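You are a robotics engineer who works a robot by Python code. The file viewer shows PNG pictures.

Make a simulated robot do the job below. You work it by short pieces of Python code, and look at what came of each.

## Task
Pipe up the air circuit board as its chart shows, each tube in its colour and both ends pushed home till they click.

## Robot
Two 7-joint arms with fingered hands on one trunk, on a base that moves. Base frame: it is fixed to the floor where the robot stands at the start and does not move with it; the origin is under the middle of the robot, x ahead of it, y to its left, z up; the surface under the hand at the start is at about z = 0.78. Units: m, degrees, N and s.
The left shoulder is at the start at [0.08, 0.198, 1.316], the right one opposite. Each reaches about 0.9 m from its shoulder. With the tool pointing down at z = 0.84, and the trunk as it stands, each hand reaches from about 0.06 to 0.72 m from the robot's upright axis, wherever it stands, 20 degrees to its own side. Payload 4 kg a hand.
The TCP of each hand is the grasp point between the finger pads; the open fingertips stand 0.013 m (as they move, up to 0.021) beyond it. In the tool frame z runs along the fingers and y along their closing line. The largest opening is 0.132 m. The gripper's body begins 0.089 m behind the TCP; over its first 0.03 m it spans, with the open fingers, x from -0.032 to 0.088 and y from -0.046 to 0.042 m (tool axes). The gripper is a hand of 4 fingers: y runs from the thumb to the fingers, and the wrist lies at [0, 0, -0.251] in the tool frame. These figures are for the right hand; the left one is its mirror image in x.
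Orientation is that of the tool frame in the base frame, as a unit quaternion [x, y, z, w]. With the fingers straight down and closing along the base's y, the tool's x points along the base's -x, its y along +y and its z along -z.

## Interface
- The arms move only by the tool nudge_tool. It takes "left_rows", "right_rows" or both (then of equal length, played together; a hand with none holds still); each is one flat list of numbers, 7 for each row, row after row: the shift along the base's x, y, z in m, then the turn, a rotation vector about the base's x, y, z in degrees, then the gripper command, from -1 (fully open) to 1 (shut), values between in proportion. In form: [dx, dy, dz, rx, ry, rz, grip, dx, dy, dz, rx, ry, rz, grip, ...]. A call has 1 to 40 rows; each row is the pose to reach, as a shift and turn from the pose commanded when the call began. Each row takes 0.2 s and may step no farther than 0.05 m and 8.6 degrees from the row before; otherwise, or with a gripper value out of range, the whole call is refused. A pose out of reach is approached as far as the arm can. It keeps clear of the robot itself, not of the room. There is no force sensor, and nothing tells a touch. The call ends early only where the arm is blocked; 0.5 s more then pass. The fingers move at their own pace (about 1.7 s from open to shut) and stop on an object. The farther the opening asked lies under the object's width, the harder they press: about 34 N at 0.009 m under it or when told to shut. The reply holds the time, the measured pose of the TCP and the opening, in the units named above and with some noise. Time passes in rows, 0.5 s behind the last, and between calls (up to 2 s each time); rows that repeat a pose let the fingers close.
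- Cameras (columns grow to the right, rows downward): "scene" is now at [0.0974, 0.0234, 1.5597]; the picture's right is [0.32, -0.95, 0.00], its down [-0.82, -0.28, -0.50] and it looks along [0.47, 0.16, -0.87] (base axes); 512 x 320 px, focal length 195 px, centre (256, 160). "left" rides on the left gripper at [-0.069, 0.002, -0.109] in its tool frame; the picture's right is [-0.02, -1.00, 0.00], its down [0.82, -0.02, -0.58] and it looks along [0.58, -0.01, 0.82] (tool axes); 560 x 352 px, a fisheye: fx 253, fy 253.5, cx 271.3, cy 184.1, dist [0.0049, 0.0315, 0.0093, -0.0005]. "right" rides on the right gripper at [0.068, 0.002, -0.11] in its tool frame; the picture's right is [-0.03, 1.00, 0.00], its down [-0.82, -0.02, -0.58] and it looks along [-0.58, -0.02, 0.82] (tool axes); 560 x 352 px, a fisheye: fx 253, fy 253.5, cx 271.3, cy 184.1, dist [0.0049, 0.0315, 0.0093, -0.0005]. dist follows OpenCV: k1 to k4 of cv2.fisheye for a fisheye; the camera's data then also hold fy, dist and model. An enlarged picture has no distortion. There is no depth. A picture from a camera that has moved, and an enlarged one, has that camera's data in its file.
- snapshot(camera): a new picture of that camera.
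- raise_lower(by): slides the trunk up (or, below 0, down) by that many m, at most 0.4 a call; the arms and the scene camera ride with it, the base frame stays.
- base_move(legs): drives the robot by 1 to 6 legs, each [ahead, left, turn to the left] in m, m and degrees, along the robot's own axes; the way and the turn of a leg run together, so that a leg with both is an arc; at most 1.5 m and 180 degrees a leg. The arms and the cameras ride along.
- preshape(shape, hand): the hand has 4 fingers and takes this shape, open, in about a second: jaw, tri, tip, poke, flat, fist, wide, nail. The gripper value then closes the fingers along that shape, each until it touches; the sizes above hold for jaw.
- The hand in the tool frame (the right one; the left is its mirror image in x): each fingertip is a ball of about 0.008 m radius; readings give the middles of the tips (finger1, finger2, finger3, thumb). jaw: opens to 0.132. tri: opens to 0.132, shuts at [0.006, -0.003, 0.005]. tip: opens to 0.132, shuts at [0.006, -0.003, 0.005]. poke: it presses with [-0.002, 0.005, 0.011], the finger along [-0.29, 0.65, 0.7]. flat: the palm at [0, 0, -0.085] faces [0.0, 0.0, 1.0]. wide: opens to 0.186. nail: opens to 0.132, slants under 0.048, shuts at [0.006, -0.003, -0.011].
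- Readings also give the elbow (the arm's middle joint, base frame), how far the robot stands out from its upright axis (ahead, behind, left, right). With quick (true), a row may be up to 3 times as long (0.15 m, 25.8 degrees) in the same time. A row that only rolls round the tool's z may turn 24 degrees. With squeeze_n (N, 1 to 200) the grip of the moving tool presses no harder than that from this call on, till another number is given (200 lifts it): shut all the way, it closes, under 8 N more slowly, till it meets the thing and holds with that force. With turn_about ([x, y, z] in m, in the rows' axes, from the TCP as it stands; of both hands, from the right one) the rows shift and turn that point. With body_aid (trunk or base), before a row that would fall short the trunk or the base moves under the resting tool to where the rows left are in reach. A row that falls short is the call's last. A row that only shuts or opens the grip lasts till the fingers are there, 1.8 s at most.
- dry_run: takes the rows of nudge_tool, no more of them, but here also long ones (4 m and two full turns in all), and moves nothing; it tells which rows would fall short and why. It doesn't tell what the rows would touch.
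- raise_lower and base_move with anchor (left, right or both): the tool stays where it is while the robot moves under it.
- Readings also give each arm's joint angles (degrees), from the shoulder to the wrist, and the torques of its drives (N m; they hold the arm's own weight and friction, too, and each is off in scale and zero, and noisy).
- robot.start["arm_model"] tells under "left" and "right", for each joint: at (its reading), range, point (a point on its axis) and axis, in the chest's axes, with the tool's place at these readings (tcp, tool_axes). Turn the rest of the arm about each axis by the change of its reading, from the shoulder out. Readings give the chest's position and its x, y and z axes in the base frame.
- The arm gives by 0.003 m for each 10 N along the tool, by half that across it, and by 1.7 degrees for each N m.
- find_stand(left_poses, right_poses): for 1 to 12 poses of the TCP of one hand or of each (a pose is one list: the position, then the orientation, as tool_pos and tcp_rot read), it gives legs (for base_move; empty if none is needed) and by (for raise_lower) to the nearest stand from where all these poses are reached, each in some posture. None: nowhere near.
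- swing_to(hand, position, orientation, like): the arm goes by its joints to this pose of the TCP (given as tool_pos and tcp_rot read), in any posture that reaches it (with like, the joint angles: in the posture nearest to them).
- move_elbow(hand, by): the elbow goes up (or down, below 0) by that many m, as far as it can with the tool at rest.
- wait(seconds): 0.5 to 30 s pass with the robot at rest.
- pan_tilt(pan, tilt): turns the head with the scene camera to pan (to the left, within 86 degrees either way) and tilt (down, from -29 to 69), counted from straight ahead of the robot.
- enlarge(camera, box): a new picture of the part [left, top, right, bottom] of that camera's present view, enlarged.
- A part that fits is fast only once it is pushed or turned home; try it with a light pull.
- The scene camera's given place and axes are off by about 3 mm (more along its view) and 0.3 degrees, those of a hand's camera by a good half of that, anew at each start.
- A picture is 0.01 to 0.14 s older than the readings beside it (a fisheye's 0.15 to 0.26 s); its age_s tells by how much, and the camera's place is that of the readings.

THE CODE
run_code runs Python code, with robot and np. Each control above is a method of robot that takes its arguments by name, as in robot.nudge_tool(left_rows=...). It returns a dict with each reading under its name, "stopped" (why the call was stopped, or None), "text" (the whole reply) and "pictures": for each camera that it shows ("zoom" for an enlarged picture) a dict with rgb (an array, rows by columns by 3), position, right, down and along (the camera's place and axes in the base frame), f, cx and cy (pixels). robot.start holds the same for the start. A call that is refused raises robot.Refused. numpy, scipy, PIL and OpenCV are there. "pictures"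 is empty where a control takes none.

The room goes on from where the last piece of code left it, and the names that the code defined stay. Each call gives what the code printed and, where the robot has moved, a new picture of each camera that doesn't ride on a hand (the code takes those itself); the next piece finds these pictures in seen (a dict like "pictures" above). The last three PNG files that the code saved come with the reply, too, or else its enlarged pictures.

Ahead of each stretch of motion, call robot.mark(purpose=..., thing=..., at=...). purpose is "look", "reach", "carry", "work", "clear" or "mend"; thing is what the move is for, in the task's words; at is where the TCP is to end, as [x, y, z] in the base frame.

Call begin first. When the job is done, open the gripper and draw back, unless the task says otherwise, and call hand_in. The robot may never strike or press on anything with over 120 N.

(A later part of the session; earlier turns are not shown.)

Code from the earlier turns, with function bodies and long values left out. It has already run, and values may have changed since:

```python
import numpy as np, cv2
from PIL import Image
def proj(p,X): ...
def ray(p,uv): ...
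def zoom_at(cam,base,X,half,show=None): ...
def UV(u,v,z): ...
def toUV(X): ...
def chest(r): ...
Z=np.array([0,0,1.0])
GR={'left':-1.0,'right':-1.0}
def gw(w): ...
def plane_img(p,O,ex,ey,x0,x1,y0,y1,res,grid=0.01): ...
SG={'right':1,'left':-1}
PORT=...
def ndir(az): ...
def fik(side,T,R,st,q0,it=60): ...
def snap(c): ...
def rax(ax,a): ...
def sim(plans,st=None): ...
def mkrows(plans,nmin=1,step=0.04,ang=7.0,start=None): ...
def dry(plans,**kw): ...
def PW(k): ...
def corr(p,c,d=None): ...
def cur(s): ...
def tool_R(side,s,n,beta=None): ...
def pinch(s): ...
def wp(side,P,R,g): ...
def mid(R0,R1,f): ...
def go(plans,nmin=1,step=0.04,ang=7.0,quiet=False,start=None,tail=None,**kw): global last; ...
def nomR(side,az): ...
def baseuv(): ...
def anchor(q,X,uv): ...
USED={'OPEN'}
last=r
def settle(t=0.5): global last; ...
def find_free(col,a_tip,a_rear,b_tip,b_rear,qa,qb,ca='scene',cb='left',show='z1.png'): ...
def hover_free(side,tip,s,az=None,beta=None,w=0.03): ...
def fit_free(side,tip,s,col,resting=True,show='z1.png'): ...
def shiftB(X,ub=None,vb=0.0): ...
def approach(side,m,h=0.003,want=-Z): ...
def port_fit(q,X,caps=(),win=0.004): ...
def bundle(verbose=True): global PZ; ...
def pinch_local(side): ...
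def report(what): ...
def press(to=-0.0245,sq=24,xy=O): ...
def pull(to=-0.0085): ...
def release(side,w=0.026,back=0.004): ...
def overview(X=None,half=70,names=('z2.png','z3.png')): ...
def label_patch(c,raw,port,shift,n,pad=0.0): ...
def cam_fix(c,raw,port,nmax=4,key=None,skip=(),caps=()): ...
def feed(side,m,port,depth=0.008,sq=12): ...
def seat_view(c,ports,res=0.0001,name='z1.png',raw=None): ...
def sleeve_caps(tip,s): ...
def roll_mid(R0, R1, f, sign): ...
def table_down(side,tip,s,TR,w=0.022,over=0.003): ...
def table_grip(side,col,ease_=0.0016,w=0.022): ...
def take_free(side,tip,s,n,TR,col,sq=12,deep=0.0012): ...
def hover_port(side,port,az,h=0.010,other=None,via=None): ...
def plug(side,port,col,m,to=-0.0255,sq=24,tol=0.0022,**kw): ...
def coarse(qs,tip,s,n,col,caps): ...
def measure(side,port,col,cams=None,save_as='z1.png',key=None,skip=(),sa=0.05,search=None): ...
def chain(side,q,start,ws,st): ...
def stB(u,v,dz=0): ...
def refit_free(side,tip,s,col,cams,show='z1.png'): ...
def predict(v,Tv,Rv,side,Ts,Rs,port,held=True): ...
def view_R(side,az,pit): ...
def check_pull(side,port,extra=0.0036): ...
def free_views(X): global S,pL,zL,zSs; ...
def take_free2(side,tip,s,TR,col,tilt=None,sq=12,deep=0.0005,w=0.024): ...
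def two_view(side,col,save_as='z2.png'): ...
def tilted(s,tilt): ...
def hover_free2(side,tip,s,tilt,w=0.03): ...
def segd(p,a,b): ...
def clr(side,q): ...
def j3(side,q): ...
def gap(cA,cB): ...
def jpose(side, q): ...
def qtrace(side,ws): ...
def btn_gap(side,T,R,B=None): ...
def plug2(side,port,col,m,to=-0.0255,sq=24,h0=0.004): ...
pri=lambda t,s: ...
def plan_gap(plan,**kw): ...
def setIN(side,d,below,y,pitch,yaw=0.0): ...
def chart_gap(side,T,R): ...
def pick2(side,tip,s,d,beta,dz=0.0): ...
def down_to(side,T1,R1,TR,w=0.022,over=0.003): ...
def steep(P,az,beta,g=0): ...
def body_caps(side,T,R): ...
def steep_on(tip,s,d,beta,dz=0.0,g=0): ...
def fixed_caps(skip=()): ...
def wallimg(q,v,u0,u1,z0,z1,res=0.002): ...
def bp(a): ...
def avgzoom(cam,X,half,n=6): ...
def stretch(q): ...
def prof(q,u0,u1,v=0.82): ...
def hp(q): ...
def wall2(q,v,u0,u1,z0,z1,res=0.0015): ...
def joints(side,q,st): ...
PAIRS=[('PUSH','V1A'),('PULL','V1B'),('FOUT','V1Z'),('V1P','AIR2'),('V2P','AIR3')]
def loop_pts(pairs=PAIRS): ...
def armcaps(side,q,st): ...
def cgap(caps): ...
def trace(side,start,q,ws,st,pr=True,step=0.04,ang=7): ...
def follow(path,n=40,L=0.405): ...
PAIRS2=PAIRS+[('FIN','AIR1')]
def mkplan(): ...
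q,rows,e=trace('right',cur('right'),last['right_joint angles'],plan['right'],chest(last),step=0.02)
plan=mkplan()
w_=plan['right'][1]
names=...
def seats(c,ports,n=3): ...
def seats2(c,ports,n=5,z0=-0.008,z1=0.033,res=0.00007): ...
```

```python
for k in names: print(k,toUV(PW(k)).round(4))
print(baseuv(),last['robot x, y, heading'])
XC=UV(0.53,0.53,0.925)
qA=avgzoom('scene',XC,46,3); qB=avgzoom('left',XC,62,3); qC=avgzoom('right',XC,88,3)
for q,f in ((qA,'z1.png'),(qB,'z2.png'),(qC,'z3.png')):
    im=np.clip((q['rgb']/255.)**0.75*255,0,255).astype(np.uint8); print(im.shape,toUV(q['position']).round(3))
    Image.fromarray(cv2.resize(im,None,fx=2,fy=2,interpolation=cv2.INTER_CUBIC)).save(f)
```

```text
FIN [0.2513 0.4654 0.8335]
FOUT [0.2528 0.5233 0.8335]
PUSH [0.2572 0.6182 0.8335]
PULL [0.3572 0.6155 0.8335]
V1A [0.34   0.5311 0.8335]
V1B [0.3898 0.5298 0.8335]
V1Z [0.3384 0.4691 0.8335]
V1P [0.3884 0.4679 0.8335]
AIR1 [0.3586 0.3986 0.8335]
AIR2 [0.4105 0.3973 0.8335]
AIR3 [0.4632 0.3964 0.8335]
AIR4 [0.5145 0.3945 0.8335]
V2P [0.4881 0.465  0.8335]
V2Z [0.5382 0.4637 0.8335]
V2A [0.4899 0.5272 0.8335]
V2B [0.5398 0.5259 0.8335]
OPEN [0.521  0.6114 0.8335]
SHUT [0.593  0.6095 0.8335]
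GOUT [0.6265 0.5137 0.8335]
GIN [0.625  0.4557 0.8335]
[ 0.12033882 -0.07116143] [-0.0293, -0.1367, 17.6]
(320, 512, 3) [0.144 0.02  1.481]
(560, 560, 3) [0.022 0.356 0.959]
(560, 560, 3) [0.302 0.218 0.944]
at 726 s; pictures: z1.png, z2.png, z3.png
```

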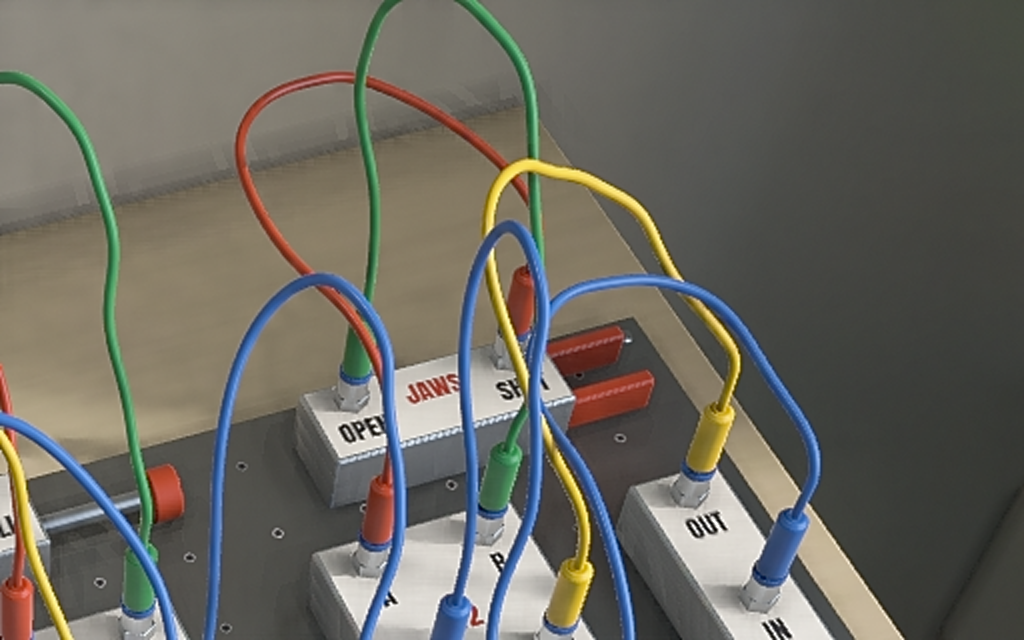

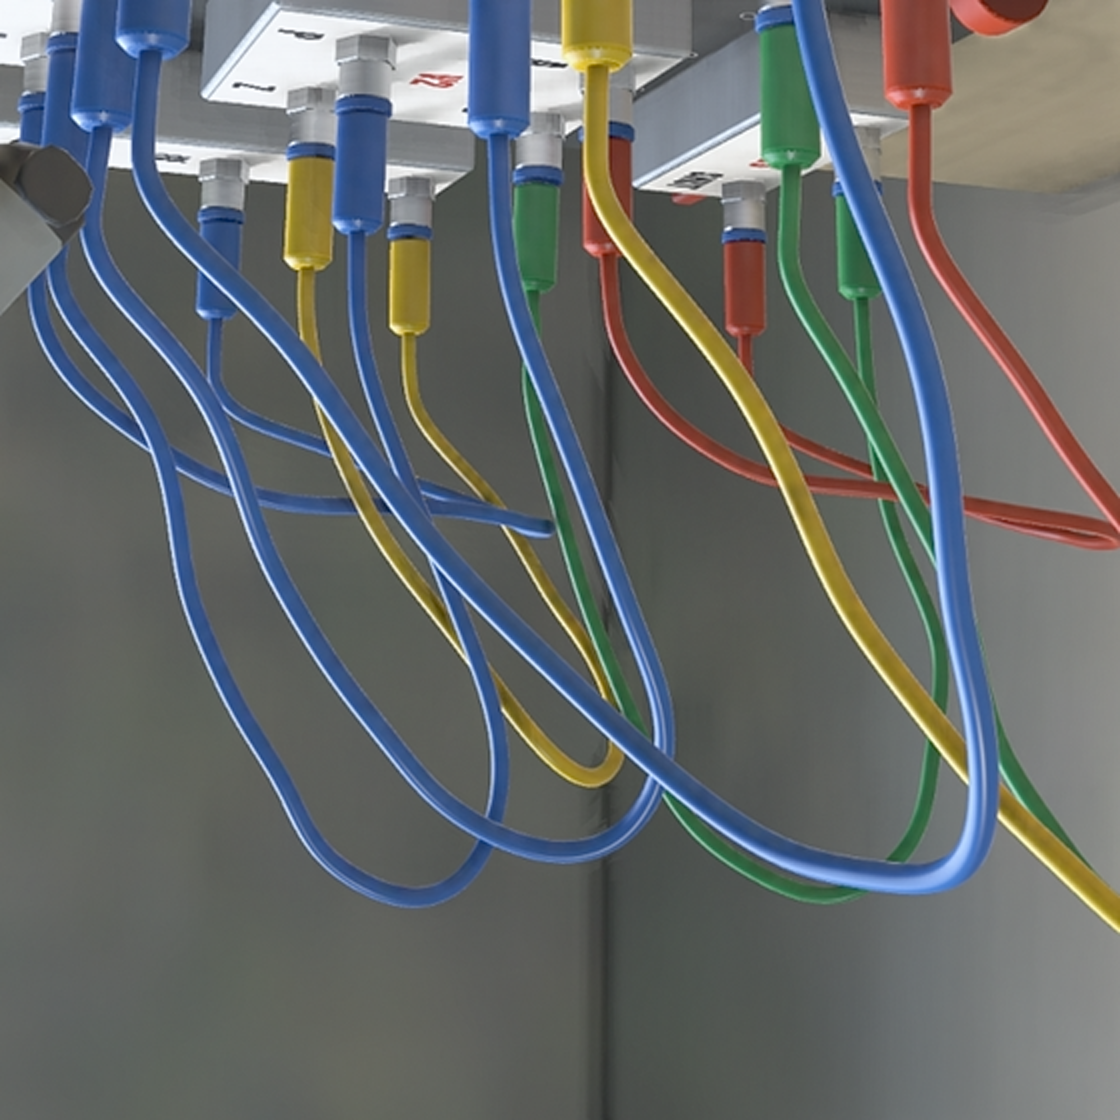

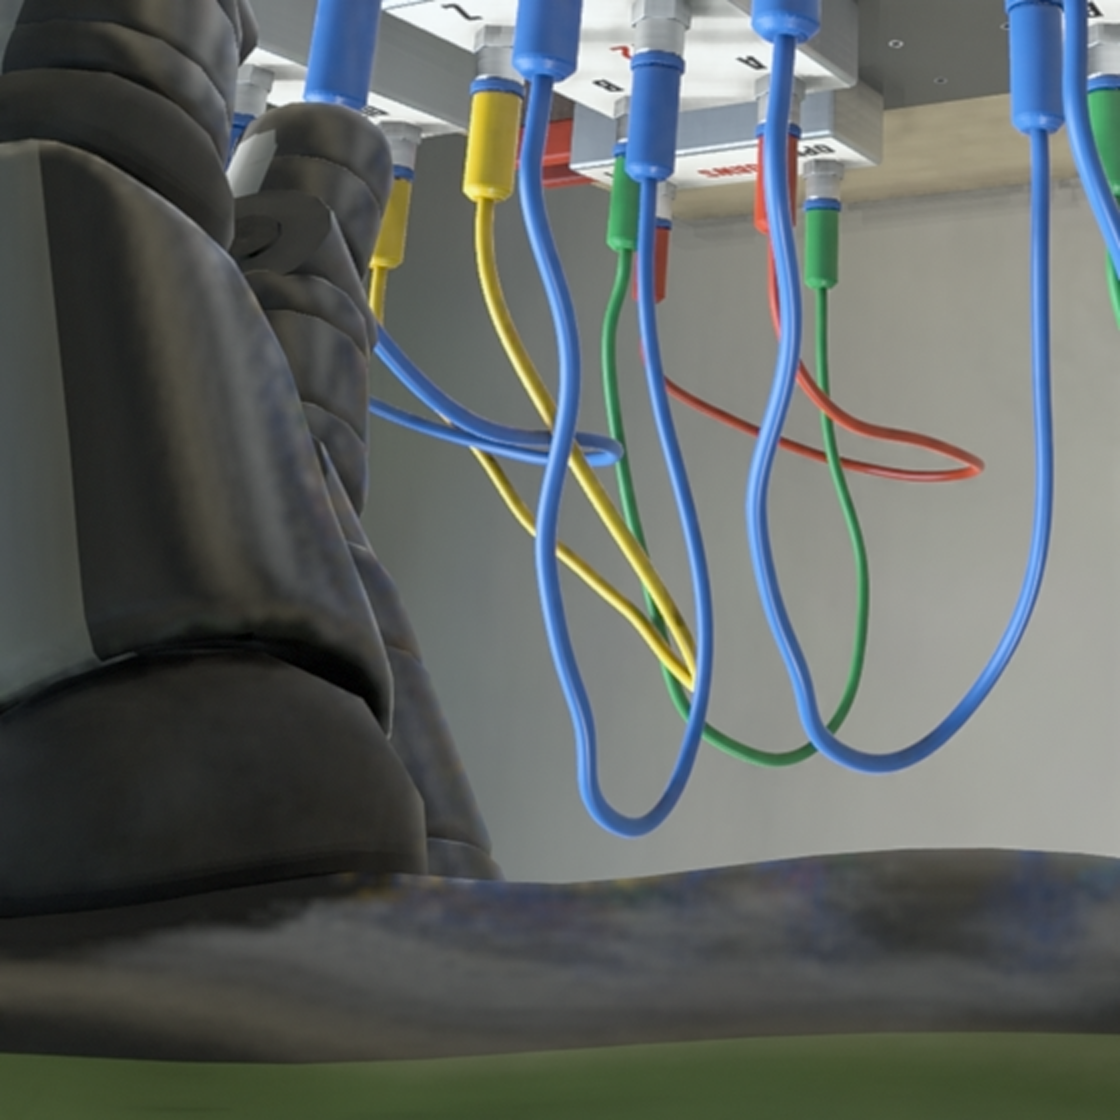

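```python
from scipy.interpolate import BSpline
from scipy.optimize import least_squares
CLK={('V2B','OPEN'):[[(508,447),(520,415),(530,380),(537,300),(538,240),(534,170),(531,100),(520,60),(495,25),(462,0),(392,3),(370,40),(359,90),(364,150),(375,210),(373,270),(366,315)],
 [(535,293),(529,360),(538,440),(565,540),(595,630),(630,715),(672,800),(720,850),(790,890),(835,899),(900,858),(928,790),(939,680),(930,610),(895,530),(875,460),(866,380),(861,300)],
 [(625,253),(612,320),(612,400),(625,490),(650,600),(672,690),(710,735),(775,760),(825,735),(855,680),(863,600),(852,520),(830,440),(822,370),(822,290)]],
('V2A','SHUT'):[[(382,480),(388,440),(378,365),(350,315),(305,272),(265,220),(243,170),(245,125),(275,95),(335,76),(380,85),(430,108),(480,143),(515,180),(530,210),(526,265)],
 [(606,257),(614,330),(650,400),(720,455),(800,483),(890,492),(1000,515),(1080,538),(1118,538),(1090,522),(1000,508),(870,468),(790,435),(750,385),(745,335)],
 [(775,237),(778,320),(805,380),(850,425),(915,440),(965,457),(980,466),(950,476),(860,468),(780,441),(700,405),(665,382),(648,350)]],
('V2Z','GOUT'):[[(578,563),(585,520),(570,470),(545,430),(520,375),(500,310),(489,250),(490,200),(505,172),(530,164),(580,176),(635,208),(660,250),(690,295),(725,335),(735,365),(724,405)],
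 [(308,270),(308,340),(325,410),(355,490),(410,575),(470,660),(520,730),(570,773),(595,780),(618,750),(608,690),(575,630),(530,555),(490,495),(440,440),(412,395),(409,335)],
 [(486,202),(487,270),(510,345),(545,410),(585,475),(630,545),(670,610),(692,665),(690,685),(660,650),(620,603),(565,555),(520,510),(485,458),(440,410),(380,335),(378,268)]],
('AIR4','GIN'):[[(630,635),(618,550),(590,475),(550,420),(540,370),(552,312),(580,290),(640,280),(700,292),(745,335),(785,400),(810,440),(814,475),(798,513)],
 [(35,290),(50,350),(95,405),(180,462),(260,497),(350,506),(450,510),(520,525),(550,530),(510,515),(430,492),(325,447),(245,417),(217,385),(215,320)],
 [(378,340),(420,385),(470,425),(540,441),(600,443),(619,453),(600,461),(530,457),(450,435),(372,407)]],
('V2P','AIR3'):[[(457,597),(468,540),(470,450),(465,370),(470,290),(487,243),(510,226),(530,245),(543,300),(537,380),(534,460),(530,520),(505,580),(493,635)],
 [(357,235),(360,320),(385,420),(420,520),(455,610),(488,700),(498,780),(485,850),(450,890),(415,900),(360,885),(310,845),(270,770),(215,670),(183,580),(172,490),(145,415),(90,345),(57,290)],
 [(648,182),(647,290),(658,390),(685,490),(702,590),(703,690),(685,770),(660,813),(633,828),(600,810),(585,750),(565,670),(546,570),(552,480),(570,390),(562,300),(533,220),(530,160),(540,80)]],
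('V1P','AIR2'):[[(210,635),(217,520),(225,410),(245,340),(285,293),(322,279),(360,300),(385,345),(392,410),(399,490),(395,560),(370,635)],
 [(499,138),(503,240),(525,350),(570,460),(620,580),(660,690),(665,760),(640,820),(575,853),(500,837),(420,785),(340,690),(270,580),(235,470),(200,385),(135,310),(95,240),(100,130)],
 [(1040,133),(1040,280),(1044,420),(1040,550),(1015,640),(970,705),(920,752),(875,763),(825,740),(795,670),(765,590),(758,500),(780,410),(791,310),(782,220),(778,130),(785,40)]]}
NC=14; kn=np.r_[[0]*3,np.linspace(0,1,NC-2),[1]*3]; tt=np.linspace(0,1,160); BM=BSpline.design_matrix(tt,kn,3).toarray()
def fit_tube(a,b,cl,lean):
    A,B=PW(a)+Z*0.027,PW(b)+Z*0.027; th=np.linspace(0,np.pi,NC); nrm=np.cross(Z,B-A); nrm/=np.linalg.norm(nrm); up=Z*np.cos(lean)+nrm*np.sin(lean)
    C0=np.array([(A+B)/2+(A-B)/2*np.cos(t)+up*0.15*(1-abs(1-2*t/np.pi)**1.4) for t in th])
    def curve(x): C=np.vstack([A,A+Z*0.01,x.reshape(-1,3),B+Z*0.01,B]); return C,BM@C
    def res(x):
        C,P=curve(x); r=[]
        for q,pts in zip((qA,qB,qC),cl):
            uv=proj(q,P); pts=np.array(pts)/2.; a_=uv[:-1]; d=uv[1:]-a_; t=np.clip(((pts[:,None]-a_)*d).sum(2)/np.maximum((d*d).sum(1),1e-9),0,1)
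            e=pts[:,None]-a_-t[...,None]*d; i=np.argmin((e*e).sum(2),1); r.append(e[np.arange(len(pts)),i].ravel())
        seg=np.linalg.norm(np.diff(P,axis=0),axis=1)
        return np.concatenate(r+[np.diff(C[1:-1],2,axis=0).ravel()*60,(seg[10:-10:10]-seg.mean())*3000,[(seg.sum()-0.345)*100]])
    s=least_squares(res,C0[2:-2].ravel(),x_scale=0.01,max_nfev=60); P=curve(s.x)[1]; return s.cost,P
TUBE={}
for (a,b),cl in CLK.items():
    best=min((fit_tube(a,b,cl,l) for l in (-1.1,-0.4,0.4,1.1)),key=lambda x:x[0]); TUBE[(a,b)]=best[1]
    print(a,b,'cost %.1f'%best[0],'len %.3f'%np.linalg.norm(np.diff(best[1],axis=0),axis=1).sum(),'top',toUV(best[1][80]).round(3))
COL={'V2B':(0,160,0),'V2A':(220,0,0),'V2Z':(210,180,0),'AIR4':(0,80,255),'V2P':(0,160,255),'V1P':(90,90,255)}
def topview(extra=(),name='z1.png'):
    im=np.full((900,1500,3),255,np.uint8); f=lambda u,v:(int((u-0.36)*2200),int(880-(v-0.35)*2200)); g=lambda v,z:(int(900+(v-0.38)*1700),int(880-(z-0.78)*1700))
    for k in names: u,v,z=toUV(PW(k)); cv2.circle(im,f(u,v),13,(0,0,0),1); cv2.putText(im,k,(f(u,v)[0]+14,f(u,v)[1]+14),0,0.45,(0,0,0),1)
    for (a,b),P in TUBE.items():
        U=np.array([toUV(p) for p in P])
        for i in range(len(U)-1): cv2.line(im,f(*U[i,:2]),f(*U[i+1,:2]),COL[a],3); cv2.line(im,g(*U[i,1:]),g(*U[i+1,1:]),COL[a],3)
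        for i in range(16,150,16): cv2.putText(im,'%d'%round((U[i,2]-0.8)*1000),f(*U[i,:2]),0,0.45,COL[a],1)
    for c,r in extra:
        u,v,z=toUV(c); cv2.circle(im,f(u,v),int(r*2200),(120,120,120),1); cv2.circle(im,g(v,z),int(r*1700),(120,120,120),1)
    Image.fromarray(im).save(name)
topview()
ov=[]
for q in (qA,qB,qC):
    im=np.ascontiguousarray(q['rgb'].astype(np.uint8))
    for P in TUBE.values():
        for x,y in proj(q,P[::3]): cv2.circle(im,(int(x),int(y)),1,(255,0,255),-1)
    ov.append(cv2.resize(im,(int(im.shape[1]*560/im.shape[0]),560)))
Image.fromarray(np.hstack(ov)).save('z2.png')
```

```text
V2B OPEN cost 41.4 len 0.349 top [0.53  0.583 1.007]
V2A SHUT cost 26.4 len 0.347 top [0.488 0.664 0.923]
V2Z GOUT cost 65.9 len 0.350 top [0.525 0.543 0.979]
AIR4 GIN cost 99.0 len 0.353 top [0.539 0.521 0.923]
V2P AIR3 cost 79.0 len 0.349 top [0.487 0.459 0.994]
V1P AIR2 cost 74.5 len 0.349 top [0.442 0.493 0.992]
at 726 s; pictures: z1.png
```

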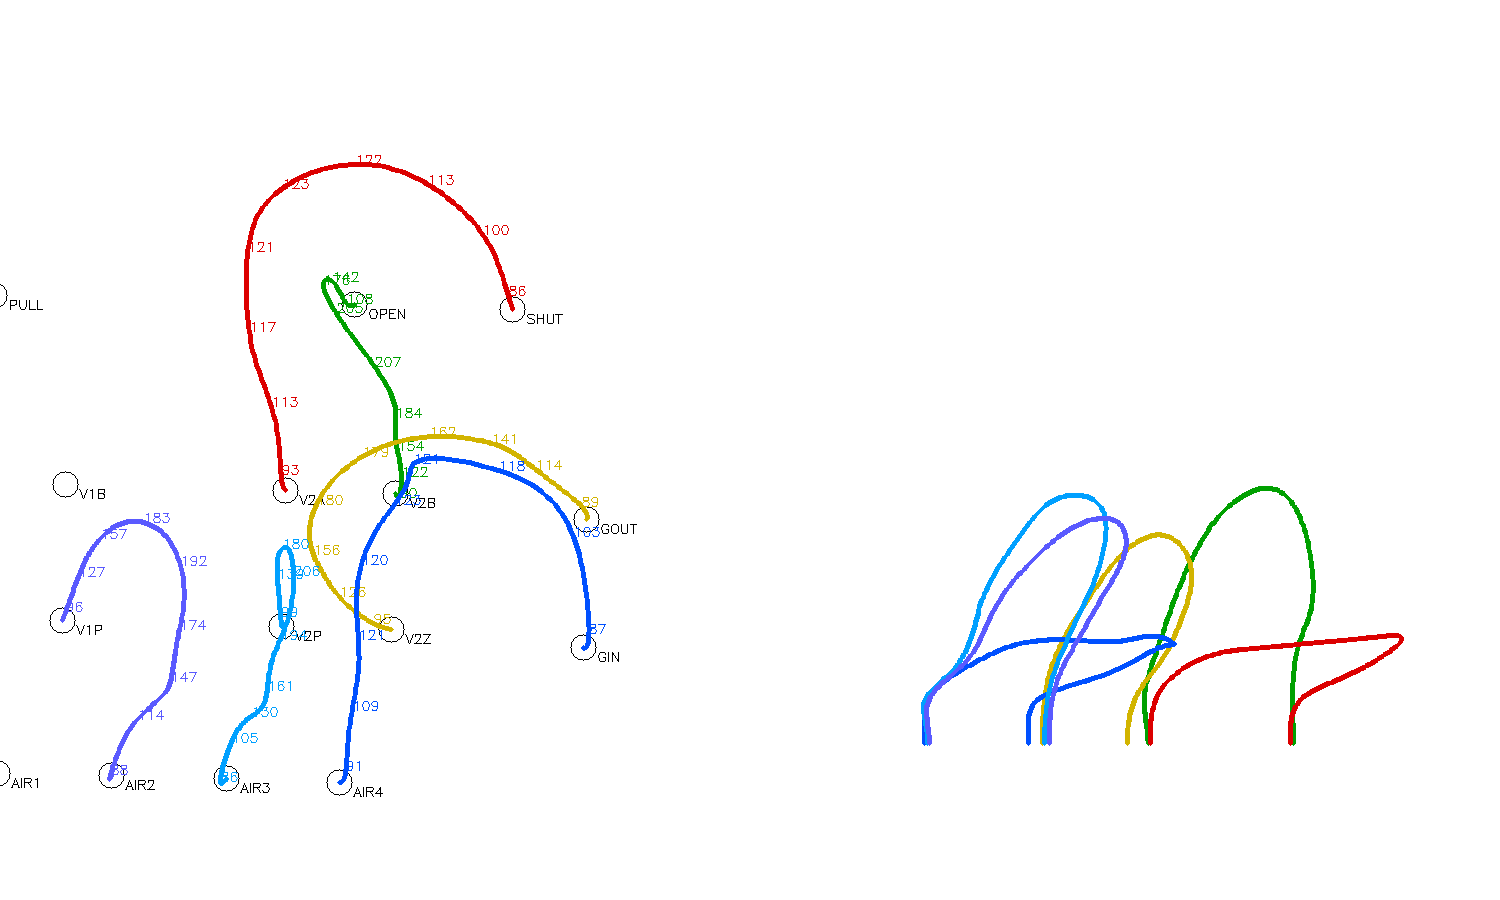

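```python
def local_caps(side,w=0.022,nail=True):
    sg=SG[side]; caps=[]
    for x in (-0.018,0.018):
        for s_ in (-1,1):
            t=np.array([x,s_*(w/2+0.008),-0.0105 if nail else 0.005]); k1=t+(np.array([0,s_*0.020,-0.007]) if nail else np.array([0,s_*0.0155,-0.0145])); k2=np.array([x,s_*(0.046+0.18*w),-0.043]); k3=np.array([x,s_*0.033,-0.088])
            for k in (0,0.33,0.66): caps.append((t+k*(k1-t),0.0088))
            for k in np.linspace(0,1,5): caps.append((k1+k*(k2-k1),0.011)); caps.append((k2+k*(k3-k2),0.0115))
    for x in (-0.018,0,0.02):
        for y in (-0.031,-0.01,0.01,0.028):
            for z in (-0.104,-0.125): caps.append((np.array([sg*x,y,z]),0.015))
    for z in (-0.165,-0.2,-0.23,-0.25): caps.append((np.array([0,0,z]),0.048))
    for x,z in ((0.07,-0.118),(0.06,-0.135),(0.05,-0.16)): caps.append((np.array([sg*x,0,z]),0.02))
    return np.array([c for c,r in caps]),np.array([r for c,r in caps])
def ori(side,az,tau):
    # camera side toward azimuth az; tau>0 leans the wrist to the camera side
    return tool_R(side,-Z,ndir(az),np.radians(tau))
def hard_pts(skip):
    c=[]
    for k in PORT:
        c+=[(PW(k)-Z*h,0.0068) for h in (0.004,0.012)]
        if k!=skip: c+=[(PW(k)+Z*h,0.0057) for h in (0.004,0.01,0.016,0.022)]+[(PW(k)+Z*h,0.002) for h in (0.03,0.034,0.038)]
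    c.append((UV(0.624,0.404,0.816),0.011))
    return np.array([a for a,b in c]),np.array([b for a,b in c])
OTHER=loop_pts([('PUSH','V1A'),('PULL','V1B'),('FOUT','V1Z'),('FIN','AIR1')])
TK=list(TUBE); TP=np.vstack([TUBE[k][::2] for k in TK]); TI=np.repeat(np.arange(len(TK)),80)
def evalpose(side,port,R,px,hp=0.018,w=0.02,shift=np.zeros(3),LC=None,HP_=None):
    Lc,Lr=LC or local_caps(side,w); T=PW(port)+Z*hp+shift-R.apply([px,0,-0.011]); C=T+R.apply(Lc); Hc,Hr=HP_ or hard_pts(port)
    hard=min((np.linalg.norm(C[:,None]-Hc,axis=2)-Lr[:,None]-Hr).min(),(C[:,2]-Lr).min()-0.8165)
    D=(np.linalg.norm(C[:,None]-TP,axis=2)-Lr[:,None]-0.002).min(0); soft=np.array([D[TI==i].min() for i in range(len(TK))])
    return hard,soft,T
RES={}
for port in ('V2B','GOUT'):
    HP_=hard_pts(port); out=[]
    for side in ('right',):
        LC=local_caps(side,0.02)
        for px in (-0.018,0.018):
            for az in range(-180,180,8):
                for tau in range(-72,73,8):
                    R=ori(side,az,tau); h,s,T=evalpose(side,port,R,px,0.019,LC=LC,HP_=HP_)
                    if h>0.002: out.append((np.clip(-s,0,None).sum()-min(s.min(),0.02)*(s.min()>0),side,px,az,tau,h,s))
    out.sort(key=lambda x:x[0]); RES[port]=out; print(port,len(out),[k[0] for k in TK])
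    for o in out[:25]: print('  px',o[2],'cam az',o[3],'tau',o[4],'wrist az',(o[3]+(180 if o[4]<0 else 0)+180)%360-180,'hard %.1f'%(o[5]*1000),(o[6]*1000).round().astype(int))
```

```text
V2B 473 ['V2B', 'V2A', 'V2Z', 'AIR4', 'V2P', 'V1P']
  px 0.018 cam az 148 tau 40 wrist az 148 hard 6.8 [ 8 -3  0  0  9 21]
  px -0.018 cam az 52 tau 40 wrist az 52 hard 2.3 [  8   3  -4  -1  70 136]
  px 0.018 cam az 140 tau 40 wrist az 140 hard 7.8 [ 0 -5  4  4 14 33]
  px -0.018 cam az -12 tau -64 wrist az 168 hard 8.0 [ 9 -7  2  9  8  2]
  px -0.018 cam az -36 tau -40 wrist az 144 hard 7.0 [ 5 -3 -5  2 14 27]
  px -0.018 cam az -12 tau -72 wrist az 168 hard 3.7 [ 8 -8  6 14  8 13]
  px -0.018 cam az 4 tau 16 wrist az 4 hard 7.8 [  6  21  -9   1  48 112]
  px 0.018 cam az 156 tau 64 wrist az 156 hard 9.4 [ 9 -9  8 13 11 26]
  px 0.018 cam az 164 tau 64 wrist az 164 hard 8.8 [ 9 -9  4 10  9 10]
  px 0.018 cam az -140 tau -24 wrist az 40 hard 5.9 [ 2 26 -8 -1 32 80]
  px 0.018 cam az 156 tau 56 wrist az 156 hard 11.5 [  9 -10   5   8  12  16]
  px -0.018 cam az 20 tau 16 wrist az 20 hard 13.2 [  2  23  -9  -1  58 113]
  px 0.018 cam az -180 tau -16 wrist az 0 hard 5.7 [  5  22 -10   0  19  65]
  px -0.018 cam az 156 tau 40 wrist az 156 hard 2.7 [  9 -10  21  30  13  14]
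  px 0.018 cam az 172 tau 64 wrist az 172 hard 2.5 [ 9 -3 -1  7  6 -6]
  px -0.018 cam az -20 tau -64 wrist az 160 hard 10.4 [  9 -11   6  12  11  18]
  px -0.018 cam az -36 tau -64 wrist az 144 hard 2.4 [  8 -11  11  16  12  49]
  px -0.018 cam az -68 tau 40 wrist az -68 hard 3.7 [ 9 13 -8 -3 11 86]
  px 0.018 cam az -164 tau -16 wrist az 16 hard 13.1 [  1  21 -10  -1  17  64]
  px -0.018 cam az 12 tau 16 wrist az 12 hard 11.3 [  4  20 -10  -1  53 113]
  px -0.018 cam az -4 tau 16 wrist az -4 hard 4.0 [  8  25 -10  -1  43 110]
  px -0.018 cam az -28 tau -40 wrist az 152 hard 7.4 [ 7 -3 -6 -3  7 16]
  px 0.018 cam az 164 tau 56 wrist az 164 hard 10.6 [  9 -11  -1   4   9   1]
  px -0.018 cam az -28 tau -72 wrist az 152 hard 6.9 [  8 -12  12  17  11  45]
  px -0.018 cam az -36 tau -72 wrist az 144 hard 2.8 [  7 -12  15  18  14  57]
GOUT 894 ['V2B', 'V2A', 'V2Z', 'AIR4', 'V2P', 'V1P']
  px 0.018 cam az -148 tau -16 wrist az 32 hard 13.2 [ 58  39  10  19  99 146]
  px -0.018 cam az 28 tau 16 wrist az 28 hard 13.2 [ 61  39  10  18 134 191]
  px 0.018 cam az -156 tau -16 wrist az 24 hard 13.2 [ 57  40  10  15  97 145]
  px -0.018 cam az 20 tau 16 wrist az 20 hard 11.6 [ 66  40  10  12 137 194]
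  px 0.018 cam az 84 tau -8 wrist az -96 hard 11.7 [ 23  76  10  11  73 129]
  px -0.018 cam az 44 tau 24 wrist az 44 hard 12.1 [ 52  29  10  21 125 191]
  px 0.018 cam az -140 tau -24 wrist az 40 hard 12.1 [ 54  33  10  23 113 161]
  px -0.018 cam az -92 tau 8 wrist az -92 hard 13.2 [ 24  76  10  13  75 132]
  px 0.018 cam az -132 tau -24 wrist az 48 hard 12.1 [ 49  26  10  19 113 161]
  px -0.018 cam az -108 tau 16 wrist az -108 hard 6.8 [ 22  73  10  12  67 116]
  px 0.018 cam az 100 tau 0 wrist az 100 hard 7.5 [ 27  71  10  12  83 137]
  px 0.018 cam az 92 tau -8 wrist az -88 hard 12.3 [ 26  77  10  15  77 135]
  px -0.018 cam az 36 tau 24 wrist az 36 hard 12.1 [ 57  37  10  24 130 197]
  px -0.018 cam az -76 tau 0 wrist az -76 hard 5.8 [ 30  80  10  12  83 139]
  px 0.018 cam az 76 tau -16 wrist az -104 hard 8.4 [ 22  75  10  15  68 120]
  px -0.018 cam az -84 tau 8 wrist az -84 hard 10.0 [ 28  79  10  17  80 138]
  px 0.018 cam az 108 tau 0 wrist az 108 hard 4.4 [ 32  70  10  10  83 139]
  px 0.018 cam az -148 tau -24 wrist az 32 hard 12.1 [ 59  38  10  23 112 160]
  px 0.018 cam az 100 tau -8 wrist az -80 hard 7.9 [ 30  80  10  16  83 140]
  px -0.018 cam az -100 tau 16 wrist az -100 hard 10.3 [ 23  75  10  17  70 124]
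  px -0.018 cam az -76 tau 8 wrist az -76 hard 6.2 [ 33  82  10  15  83 143]
  px -0.018 cam az 28 tau 24 wrist az 28 hard 12.1 [ 62  39  10  21 134 203]
  px 0.018 cam az 108 tau -8 wrist az -72 hard 4.9 [ 36  84  10  13  83 142]
  px 0.018 cam az 84 tau -16 wrist az -96 hard 12.5 [ 24  76  10  19  72 128]
  px -0.018 cam az -68 tau 8 wrist az -68 hard 2.9 [ 39  87  10  11  84 147]
at 726 s; pictures: none, as the robot has not moved
```

```python
PX=-0.018
def poseAt(port,az,tau,hp=0.019,shift=np.zeros(3)):
    R=ori('right',az,tau); return PW(port)+Z*hp+shift-R.apply([PX,0,-0.011]),R
qs0=np.array([0.5,30.8,31.8,33.7,116.5,117.3,-43.0])
for UB,VB in ((0.30,0.0),(0.34,0.0),(0.34,0.05),(0.30,0.05),(0.34,-0.04)):
    st,d=stB(UB,VB); s=''
    for port,az,tau in (('GOUT',20,20),('GOUT',0,30),('V2B',15,16)):
        T,R=poseAt(port,az,tau); q,e,mm=fik('right',T,R,st,qs0,80); J=joints('right',q,st)
        s+='\n   %s %s e%.3f m%.0f elbow %s wrist %s'%(port,q.round().astype(int),e,mm,toUV(J[3]).round(2),toUV(J[5]).round(2))
    print(UB,VB,s)
def parts(port,az,tau,w,shift=np.zeros(3),hp=0.019):
    Lc,Lr=local_caps('right',w); T,R=poseAt(port,az,tau,hp,shift); C=T+R.apply(Lc); Hc,Hr=hard_pts(port)
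    hard=(np.linalg.norm(C[:,None]-Hc,axis=2)-Lr[:,None]-Hr).min()
    D=np.linalg.norm(C[:,None]-TP,axis=2)-Lr[:,None]-0.002; nf=52
    fing=[D[:nf][:,TI==i].min() for i in range(4)]; body=[D[nf:][:,TI==i].min() for i in range(4)]
    return hard,np.array(fing),np.array(body),list(zip(C,Lr))
for az in (5,12,20,28):
    for tau in (10,14,18,22):
        h,f,b,_=parts('V2B',az,tau,0.03); print(az,tau,'hard %.0f'%(h*1000),'fingers',(f*1000).round().astype(int),'body',(b*1000).round().astype(int))
topview(parts('V2B',15,16,0.03)[3])
```

```text
0.3 0.0 
   GOUT [  24   15   55   30  132  151 -103] e0.000 m13 elbow [0.59 0.27 1.05] wrist [0.72 0.55 1.07]
   GOUT [ 30  14  47  41 142 155 -88] e0.000 m9 elbow [0.61 0.25 1.02] wrist [0.76 0.51 1.05]
   V2B [ 13   5  61  39 135 147 -84] e0.000 m17 elbow [0.55 0.25 1.03] wrist [0.62 0.55 1.08]
0.34 0.0 
   GOUT [ 20  10  59  33 133 152 -99] e0.000 m12 elbow [0.61 0.26 1.05] wrist [0.72 0.55 1.07]
   GOUT [ 26   9  49  47 143 156 -83] e0.000 m8 elbow [0.62 0.24 1.01] wrist [0.76 0.51 1.05]
   V2B [  9   3  61  42 136 147 -79] e0.000 m17 elbow [0.57 0.25 1.03] wrist [0.62 0.55 1.08]
0.34 0.05 
   GOUT [  22   -5   72   37  127  158 -106] e0.000 m6 elbow [0.6  0.27 1.04] wrist [0.72 0.55 1.07]
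   GOUT [ 29  -7  65  46 139 160 -90] e0.000 m4 elbow [0.61 0.25 1.01] wrist [0.76 0.51 1.05]
   V2B [ 10 -11  70  50 131 154 -85] e0.000 m10 elbow [0.56 0.25 1.01] wrist [0.62 0.55 1.08]
0.3 0.05 
   GOUT [  27    0   70   32  127  157 -111] e0.000 m7 elbow [0.58 0.28 1.04] wrist [0.72 0.55 1.07]
   GOUT [ 33  -1  64  39 138 159 -95] e0.000 m5 elbow [0.59 0.26 1.02] wrist [0.76 0.51 1.05]
   V2B [ 15  -9  70  47 130 154 -91] e0.000 m10 elbow [0.54 0.26 1.02] wrist [0.62 0.55 1.08]
0.34 -0.04 
   GOUT [ 18  23  44  33 137 147 -94] e0.000 m17 elbow [0.62 0.26 1.05] wrist [0.72 0.55 1.07]
   GOUT [ 24  21  37  45 148 149 -77] e0.000 m15 elbow [0.63 0.24 1.02] wrist [0.76 0.51 1.05]
   V2B [  8  16  48  40 139 144 -76] e0.000 m20 elbow [0.57 0.25 1.04] wrist [0.62 0.55 1.08]
5 10 hard 4 fingers [11 21  5  8] body [ -3  58 -10   4]
5 14 hard 4 fingers [14 19  6  7] body [  3  55 -10   2]
5 18 hard 4 fingers [14 18  7  7] body [ 9 52 -9 -1]
5 22 hard 5 fingers [14 18  8  6] body [ 15  50 -12  -5]
12 10 hard 7 fingers [11 21 10  9] body [ -5  54 -15   5]
12 14 hard 7 fingers [13 20 11  9] body [  1  50 -12   1]
12 18 hard 8 fingers [14 18 11  4] body [  7  46 -12  -2]
12 22 hard 8 fingers [14 17 11 -1] body [ 13  43 -13  -5]
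20 10 hard 12 fingers [11 25 14  6] body [ -7  51 -11   3]
20 14 hard 12 fingers [13 24 10  1] body [-1 46 -8  1]
20 18 hard 12 fingers [14 21  6 -4] body [ 5 41 -9 -1]
20 22 hard 13 fingers [14 19  2 -8] body [11 36 -8 -3]
28 10 hard 17 fingers [12 30  6 -1] body [ -9  47 -12   4]
28 14 hard 15 fingers [14 28  2 -6] body [ -3  43 -12   2]
28 18 hard 13 fingers [ 14  25  -2 -11] body [  3  37 -12  -1]
28 22 hard 10 fingers [ 14  22  -6 -10] body [ 10  32 -13  -1]
at 726 s; pictures: z1.png
```

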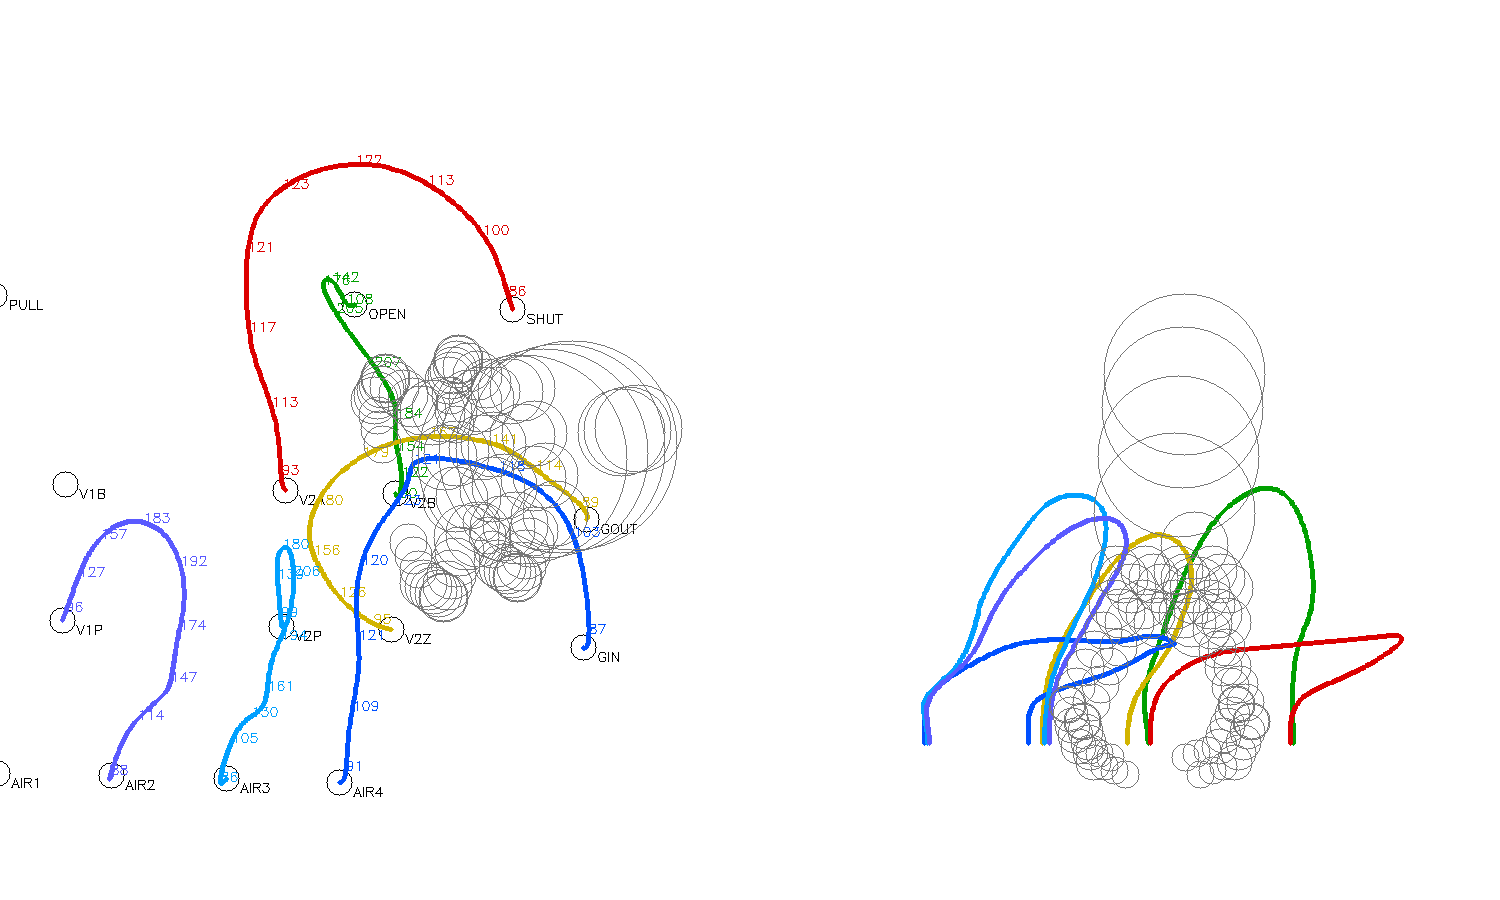

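```python
pl=snap('left'); Image.fromarray(np.clip((pl['rgb']/255.)**0.7*255,0,255).astype(np.uint8)).resize((1120,704),Image.BICUBIC).save('z1.png')
pr=snap('right'); Image.fromarray(np.clip((pr['rgb']/255.)**0.7*255,0,255).astype(np.uint8)).resize((1120,704),Image.BICUBIC).save('z2.png')
S=snap('scene'); Image.fromarray(np.clip((S['rgb']/255.)**0.6*255,0,255).astype(np.uint8)).resize((1024,640),Image.BICUBIC).save('z3.png')
print({k:last[k] for k in last if 'stand' in k or 'out' in k})
```

```text
{'stands out': [0.555, 0.275, 0.277, 0.312]}
at 726 s; pictures: z1.png, z2.png, z3.png
```

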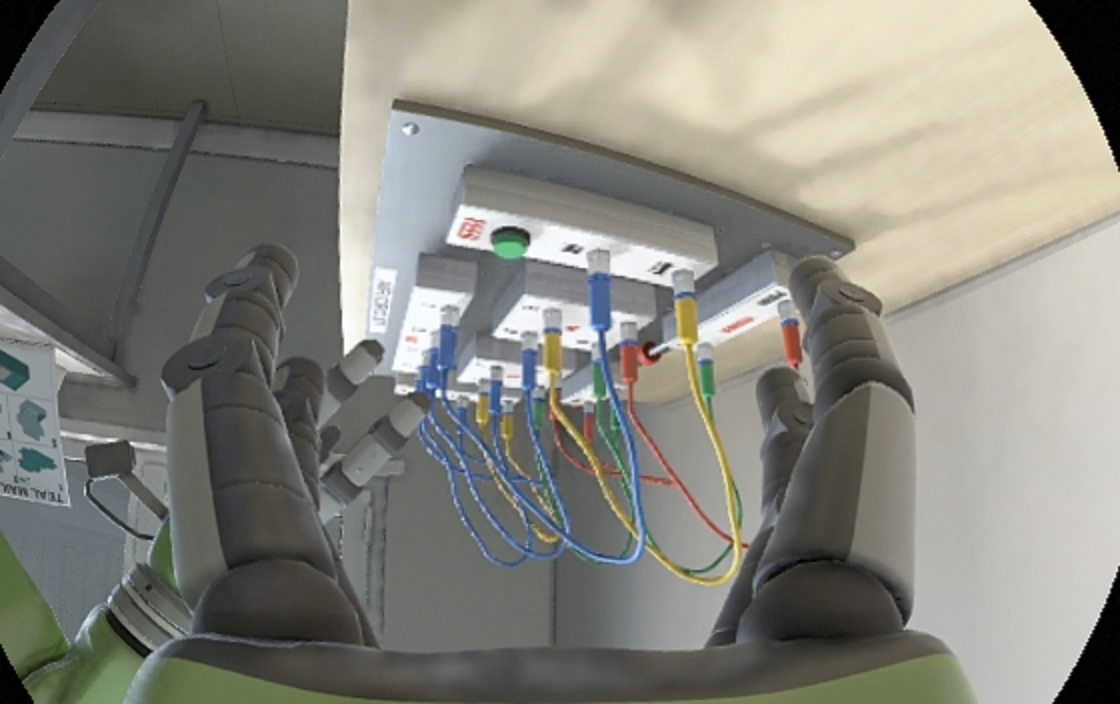

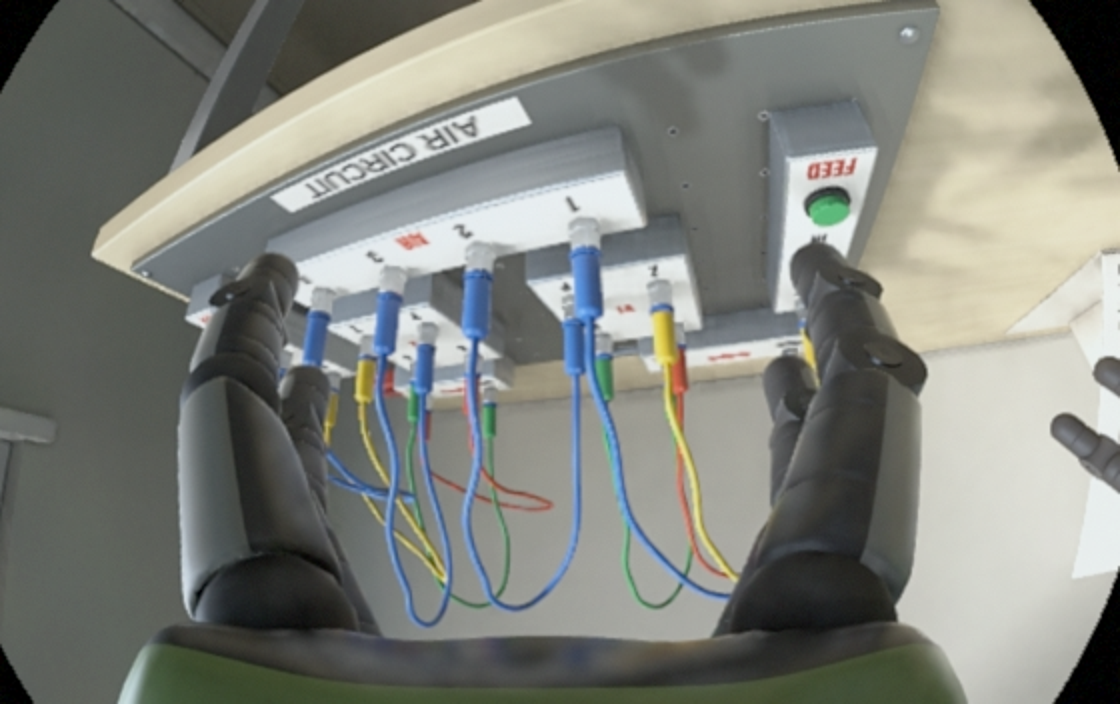

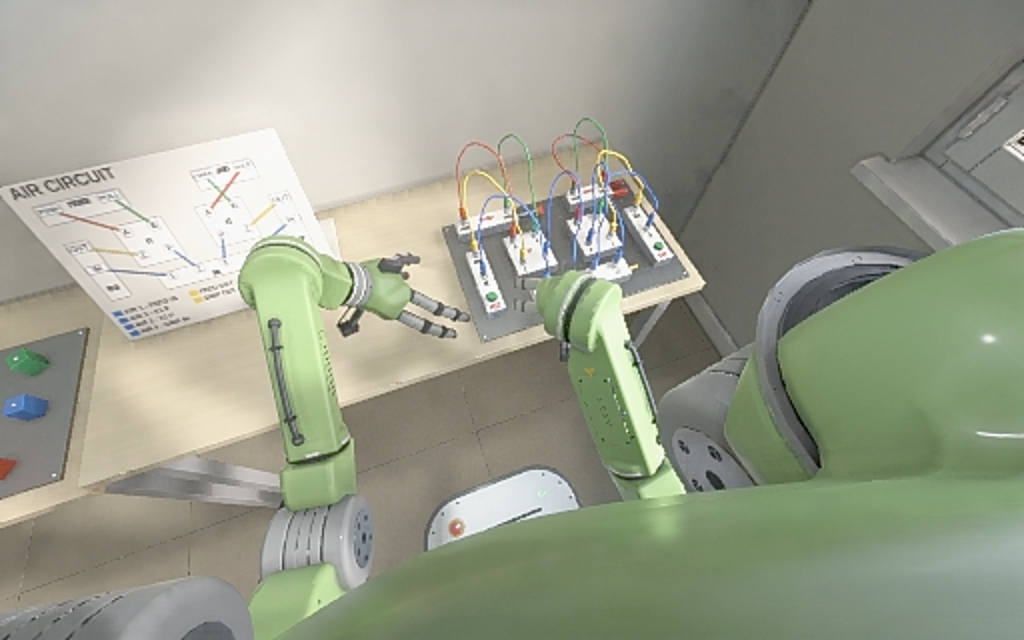

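```python
def hit(q,px,z):
    d=ray(q,px); return toUV(q['position']+d*(z-q['position'][2])/d[2]).round(2)
qs_=corr(S,'scene'); ql_=corr(pl,'left')
print('side wall foot',hit(qs_,(352,168),0.0),hit(ql_,(140,64),0.0),'other table far corner',hit(ql_,(67,192),0.78),'leg foot',hit(ql_,(100,52),0),'edge near',hit(ql_,(2,160),0.78),'our table corner',hit(qs_,(352,143),0.78))
ALLP=np.vstack([TP,OTHER]); ALLI=np.r_[TI,np.full(len(OTHER),6)]
def trace2(start,q,ws,st,port,g0,step=0.02,ang=6,pr=True):
    G=GR['right']; GR['right']=g0
    rows_,tr=mkrows({'right':ws},start={'right':start},step=step,ang=ang); GR['right']=G; gs=np.array(rows_['right_rows']).reshape(-1,7)[:,6]
    Hc,Hr=hard_pts(port); out=[]; q=np.array(q,float)
    for T,R,g in zip(*tr['right'],gs):
        q,e,mm=fik('right',T,R,st,q,16); w=(1-g)/2*0.132; Lc,Lr=local_caps('right',w); ac=armcaps('right',q,st)
        C=np.vstack([T+R.apply(Lc),[c for c,r in ac]]); r=np.r_[Lr,[r for c,r in ac]]
        hard=(np.linalg.norm(C[:,None]-Hc,axis=2)-r[:,None]-Hr).min(); D=np.linalg.norm(C[:,None]-ALLP,axis=2)-r[:,None]-0.002
        out.append([mm if e<0.002 else -1,q[0],q[1],hard*1000]+[D[:52][:,ALLI==i].min()*1000 for i in (0,2,3)]+[D[:52][:,~np.isin(ALLI,(0,2,3))].min()*1000]+[D[52:][:,ALLI==2].min()*1000,D[52:][:,ALLI!=2].min()*1000])
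    out=np.array(out)
    if pr:
        for n,k in zip(('marg','q1','q2','hard','f-green','f-yellow','f-blue','f-other','b-yellow','b-other'),out.T): print(' %-8s'%n,' '.join('%4d'%round(min(x,999)) for x in k))
    return q,out,(ws[-1][0],ws[-1][1])
def pw(P,az,tau,w): R=ori('right',az,tau); return (P-R.apply([PX,0,-0.011]),R,gw(w) if w is not None else 1.0)
UB,VB=0.33,-0.06; st,d=stB(UB,VB); T,R=cur('right'); XG=PW('GOUT')+Z*0.019; XB=PW('V2B')+Z*0.019
# ride check
for f in (0.25,0.5,0.75,1.0):
    cp=body_caps('right',T+d*f,R); C=np.array([c for c,r in cp]); r=np.array([r for c,r in cp]); Hc,Hr=hard_pts(None)
    print('ride',f,(np.linalg.norm(C[:,None]-ALLP,axis=2)-r[:,None]).min().round(3),(np.linalg.norm(C[:,None]-Hc,axis=2)-r[:,None]-Hr).min().round(3))
AG,TG=12,22
w1=[pw(UV(0.66,0.37,0.92),-75,30,0.06),pw(UV(0.70,0.47,0.90),-15,22,0.04),pw(XG+ndir(AG)*0.035+Z*0.018,AG,TG,0.03),pw(XG,AG,TG,0.026)]
q1_,o,e1=trace2((T+d,R),last['right_joint angles'],w1,st,'GOUT',-1.0,step=0.04,ang=7); print(q1_.round())
```

```text
side wall foot [ 1.15  0.39 -0.  ] [ 1.14 -0.04  0.  ] other table far corner [ 0.96 -0.14  0.78] leg foot [ 1.07 -0.27  0.  ] edge near [ 0.63 -0.19  0.78] our table corner [0.69 0.3  0.78]
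ride 0.25 0.021 0.032
ride 0.5 0.009 0.028
ride 0.75 0.014 0.027
ride 1.0 0.012 0.025
 marg       17   19   20   16   15   15   15   16   14   11   10    9    9   10   11   13   15   16   18   19   19
 q1         -5    4   14   22   29   34   36   36   36   36   35   34   34   33   31   29   27   25   23   21   20
 q2        -39  -40  -38  -34  -30  -26  -23  -20  -17  -12   -8   -4    1    6   12   18   23   30   33   31   30
 hard       39   40   46   58   75   92   88   82   74   68   63   59   58   59   60   53   47   40   30   13    6
 f-green   146  147  150  155  162  169  171  167  164  161  160  158  158  158  153  142  128  116  100   81   72
 f-yellow   88   89   93  100  110  121  125  125  114  103   94   87   81   76   70   57   43   33   23   13   13
 f-blue     27   28   35   47   65   85   87   79   71   64   59   55   53   54   54   48   41   36   27   15    9
 f-other    28   42   64   85  107  127  138  143  149  156  163  172  163  153  142  123  103   82   62   49   44
 b-yellow  164  166  170  176  185  193  195  192  181  171  162  154  147  142  134  121  105   91   71   50   41
 b-other   118  121  128  138  151  163  159  151  143  137  132  128  125  124  122  112   99   87   69   48   38
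[ 20.  30.  34.  37. 142. 145. -86.]
at 726 s; pictures: none, as the robot has not moved
```

```python
UB,VB=0.335,-0.105; st,d=stB(UB,VB); T,R=cur('right')
Tl,Rl_=cur('left'); q=np.array(last['left_joint angles']); ms=[]
for f in np.linspace(0.1,1,10):
    s0=chest(last); q,e,mm=fik('left',Tl,Rl_,(s0[0]+d*f,s0[1]),q,20); ms.append(round(mm))
print('left anchored',ms,q.round())
w1=[pw(UV(0.615,0.345,0.925),-98,22,0.07),pw(UV(0.675,0.40,0.925),-65,17,0.05),pw(UV(0.69,0.48,0.90),-15,19,0.036),pw(XG+ndir(AG)*0.035+Z*0.018,AG,TG,0.03),pw(XG,AG,TG,0.026)]
q1_,o,e1=trace2((T+d,R),last['right_joint angles'],w1,st,'GOUT',-1.0,step=0.04,ang=7); print(q1_.round())
AB,TB=13,15
for name,w2 in (('A',[pw(XG+Z*0.02+ndir(AG)*0.012,AG,TG,0.046),pw(UV(0.625,0.528,0.945),AB,18,0.05),pw(UV(0.568,0.536,0.95),AB,TB,0.05),pw(UV(0.553,0.53,0.895),AB,TB,0.044),pw(XB,AB,TB,0.028)]),):
    q2_,o,e2=trace2(e1,q1_,w2,st,'V2B',gw(0.04),step=0.012,ang=7); print(q2_.round())
```

```text
left anchored [34, 30, 27, 25, 23, 21, 20, 18, 16, 14] [  22.  -15.   69.   64.  104. -150. -103.]
 marg       20   26   28   22   21   20   18   16   16   16   16   17   18   18   19   20   20   20   18   16   16   16
 q1         -5    2    9   14   17   20   23   25   26   26   27   27   27   27   26   26   25   23   22   20   19   18
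 q2        -38  -36  -33  -31  -29  -25  -21  -17  -12   -7   -3    2    7   13   19   25   32   40   48   54   52   50
 hard       65   63   64   70   77   85   87   81   76   69   63   57   53   51   51   51   47   42   38   30   13    6
 f-green   185  177  169  164  161  160  160  161  161  159  155  152  149  148  147  142  133  123  113   99   81   72
 f-yellow  126  118  112  110  109  111  114  120  120  108   98   88   79   72   66   59   49   38   31   23   13   13
 f-blue     60   56   54   60   66   74   84   77   71   64   57   51   47   44   44   44   40   36   33   27   15    9
 f-other    60   68   84   95  103  113  124  136  146  151  155  161  164  152  141  129  113   95   79   62   49   44
 b-yellow  201  192  183  178  177  177  179  183  179  170  161  152  144  137  130  123  112  100   88   71   50   41
 b-other   149  145  142  143  146  151  153  148  144  137  131  126  121  118  115  112  103   94   84   68   48   38
[ 18.  50.   9.  37. 148. 136. -78.]
 marg       16   17   18   20   21   19   18   16   15   15   15   15   15   15   17   18   20   21   22   24   23   22   21   21
 q1         18   19   19   19   18   18   17   17   16   15   14   13   11   10   10    9    9    9    8    8    8    7    7    7
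 q2         50   51   52   51   50   50   50   50   50   49   48   47   46   46   45   44   43   42   42   41   41   41   42   42
 hard        4   11   16   21   27   34   42   51   59   59   57   56   56   57   52   43   35   28   22   20   17   13   10    9
 f-green    74   78   81   80   77   75   72   70   67   59   49   39   29   22   20   18   17   16   15   14   14   13   12   13
 f-yellow   19   20   21   18   16   15   16   18   19   16   10    6    5    7   11   15   13   11    6    1    2   10   13   12
 f-blue      7   10   10    8    4    6   13   21   29   31   30   25   21   18   12    6    5    9    9   10    9    8    7    6
 f-other    42   43   43   43   44   46   51   56   61   62   59   54   50   48   41   34   26   21   19   19   18   18   19   20
 b-yellow   45   53   60   65   69   74   79   86   91   90   84   79   73   68   58   47   36   26   15    4   -5  -12  -12  -10
 b-other    42   50   60   67   74   82   91   97   95   89   78   67   57   47   38   30   23   17   13   11   10    6    3    0
[  7.  42.  16.  44. 143. 136. -69.]
at 726 s; pictures: none, as the robot has not moved
```

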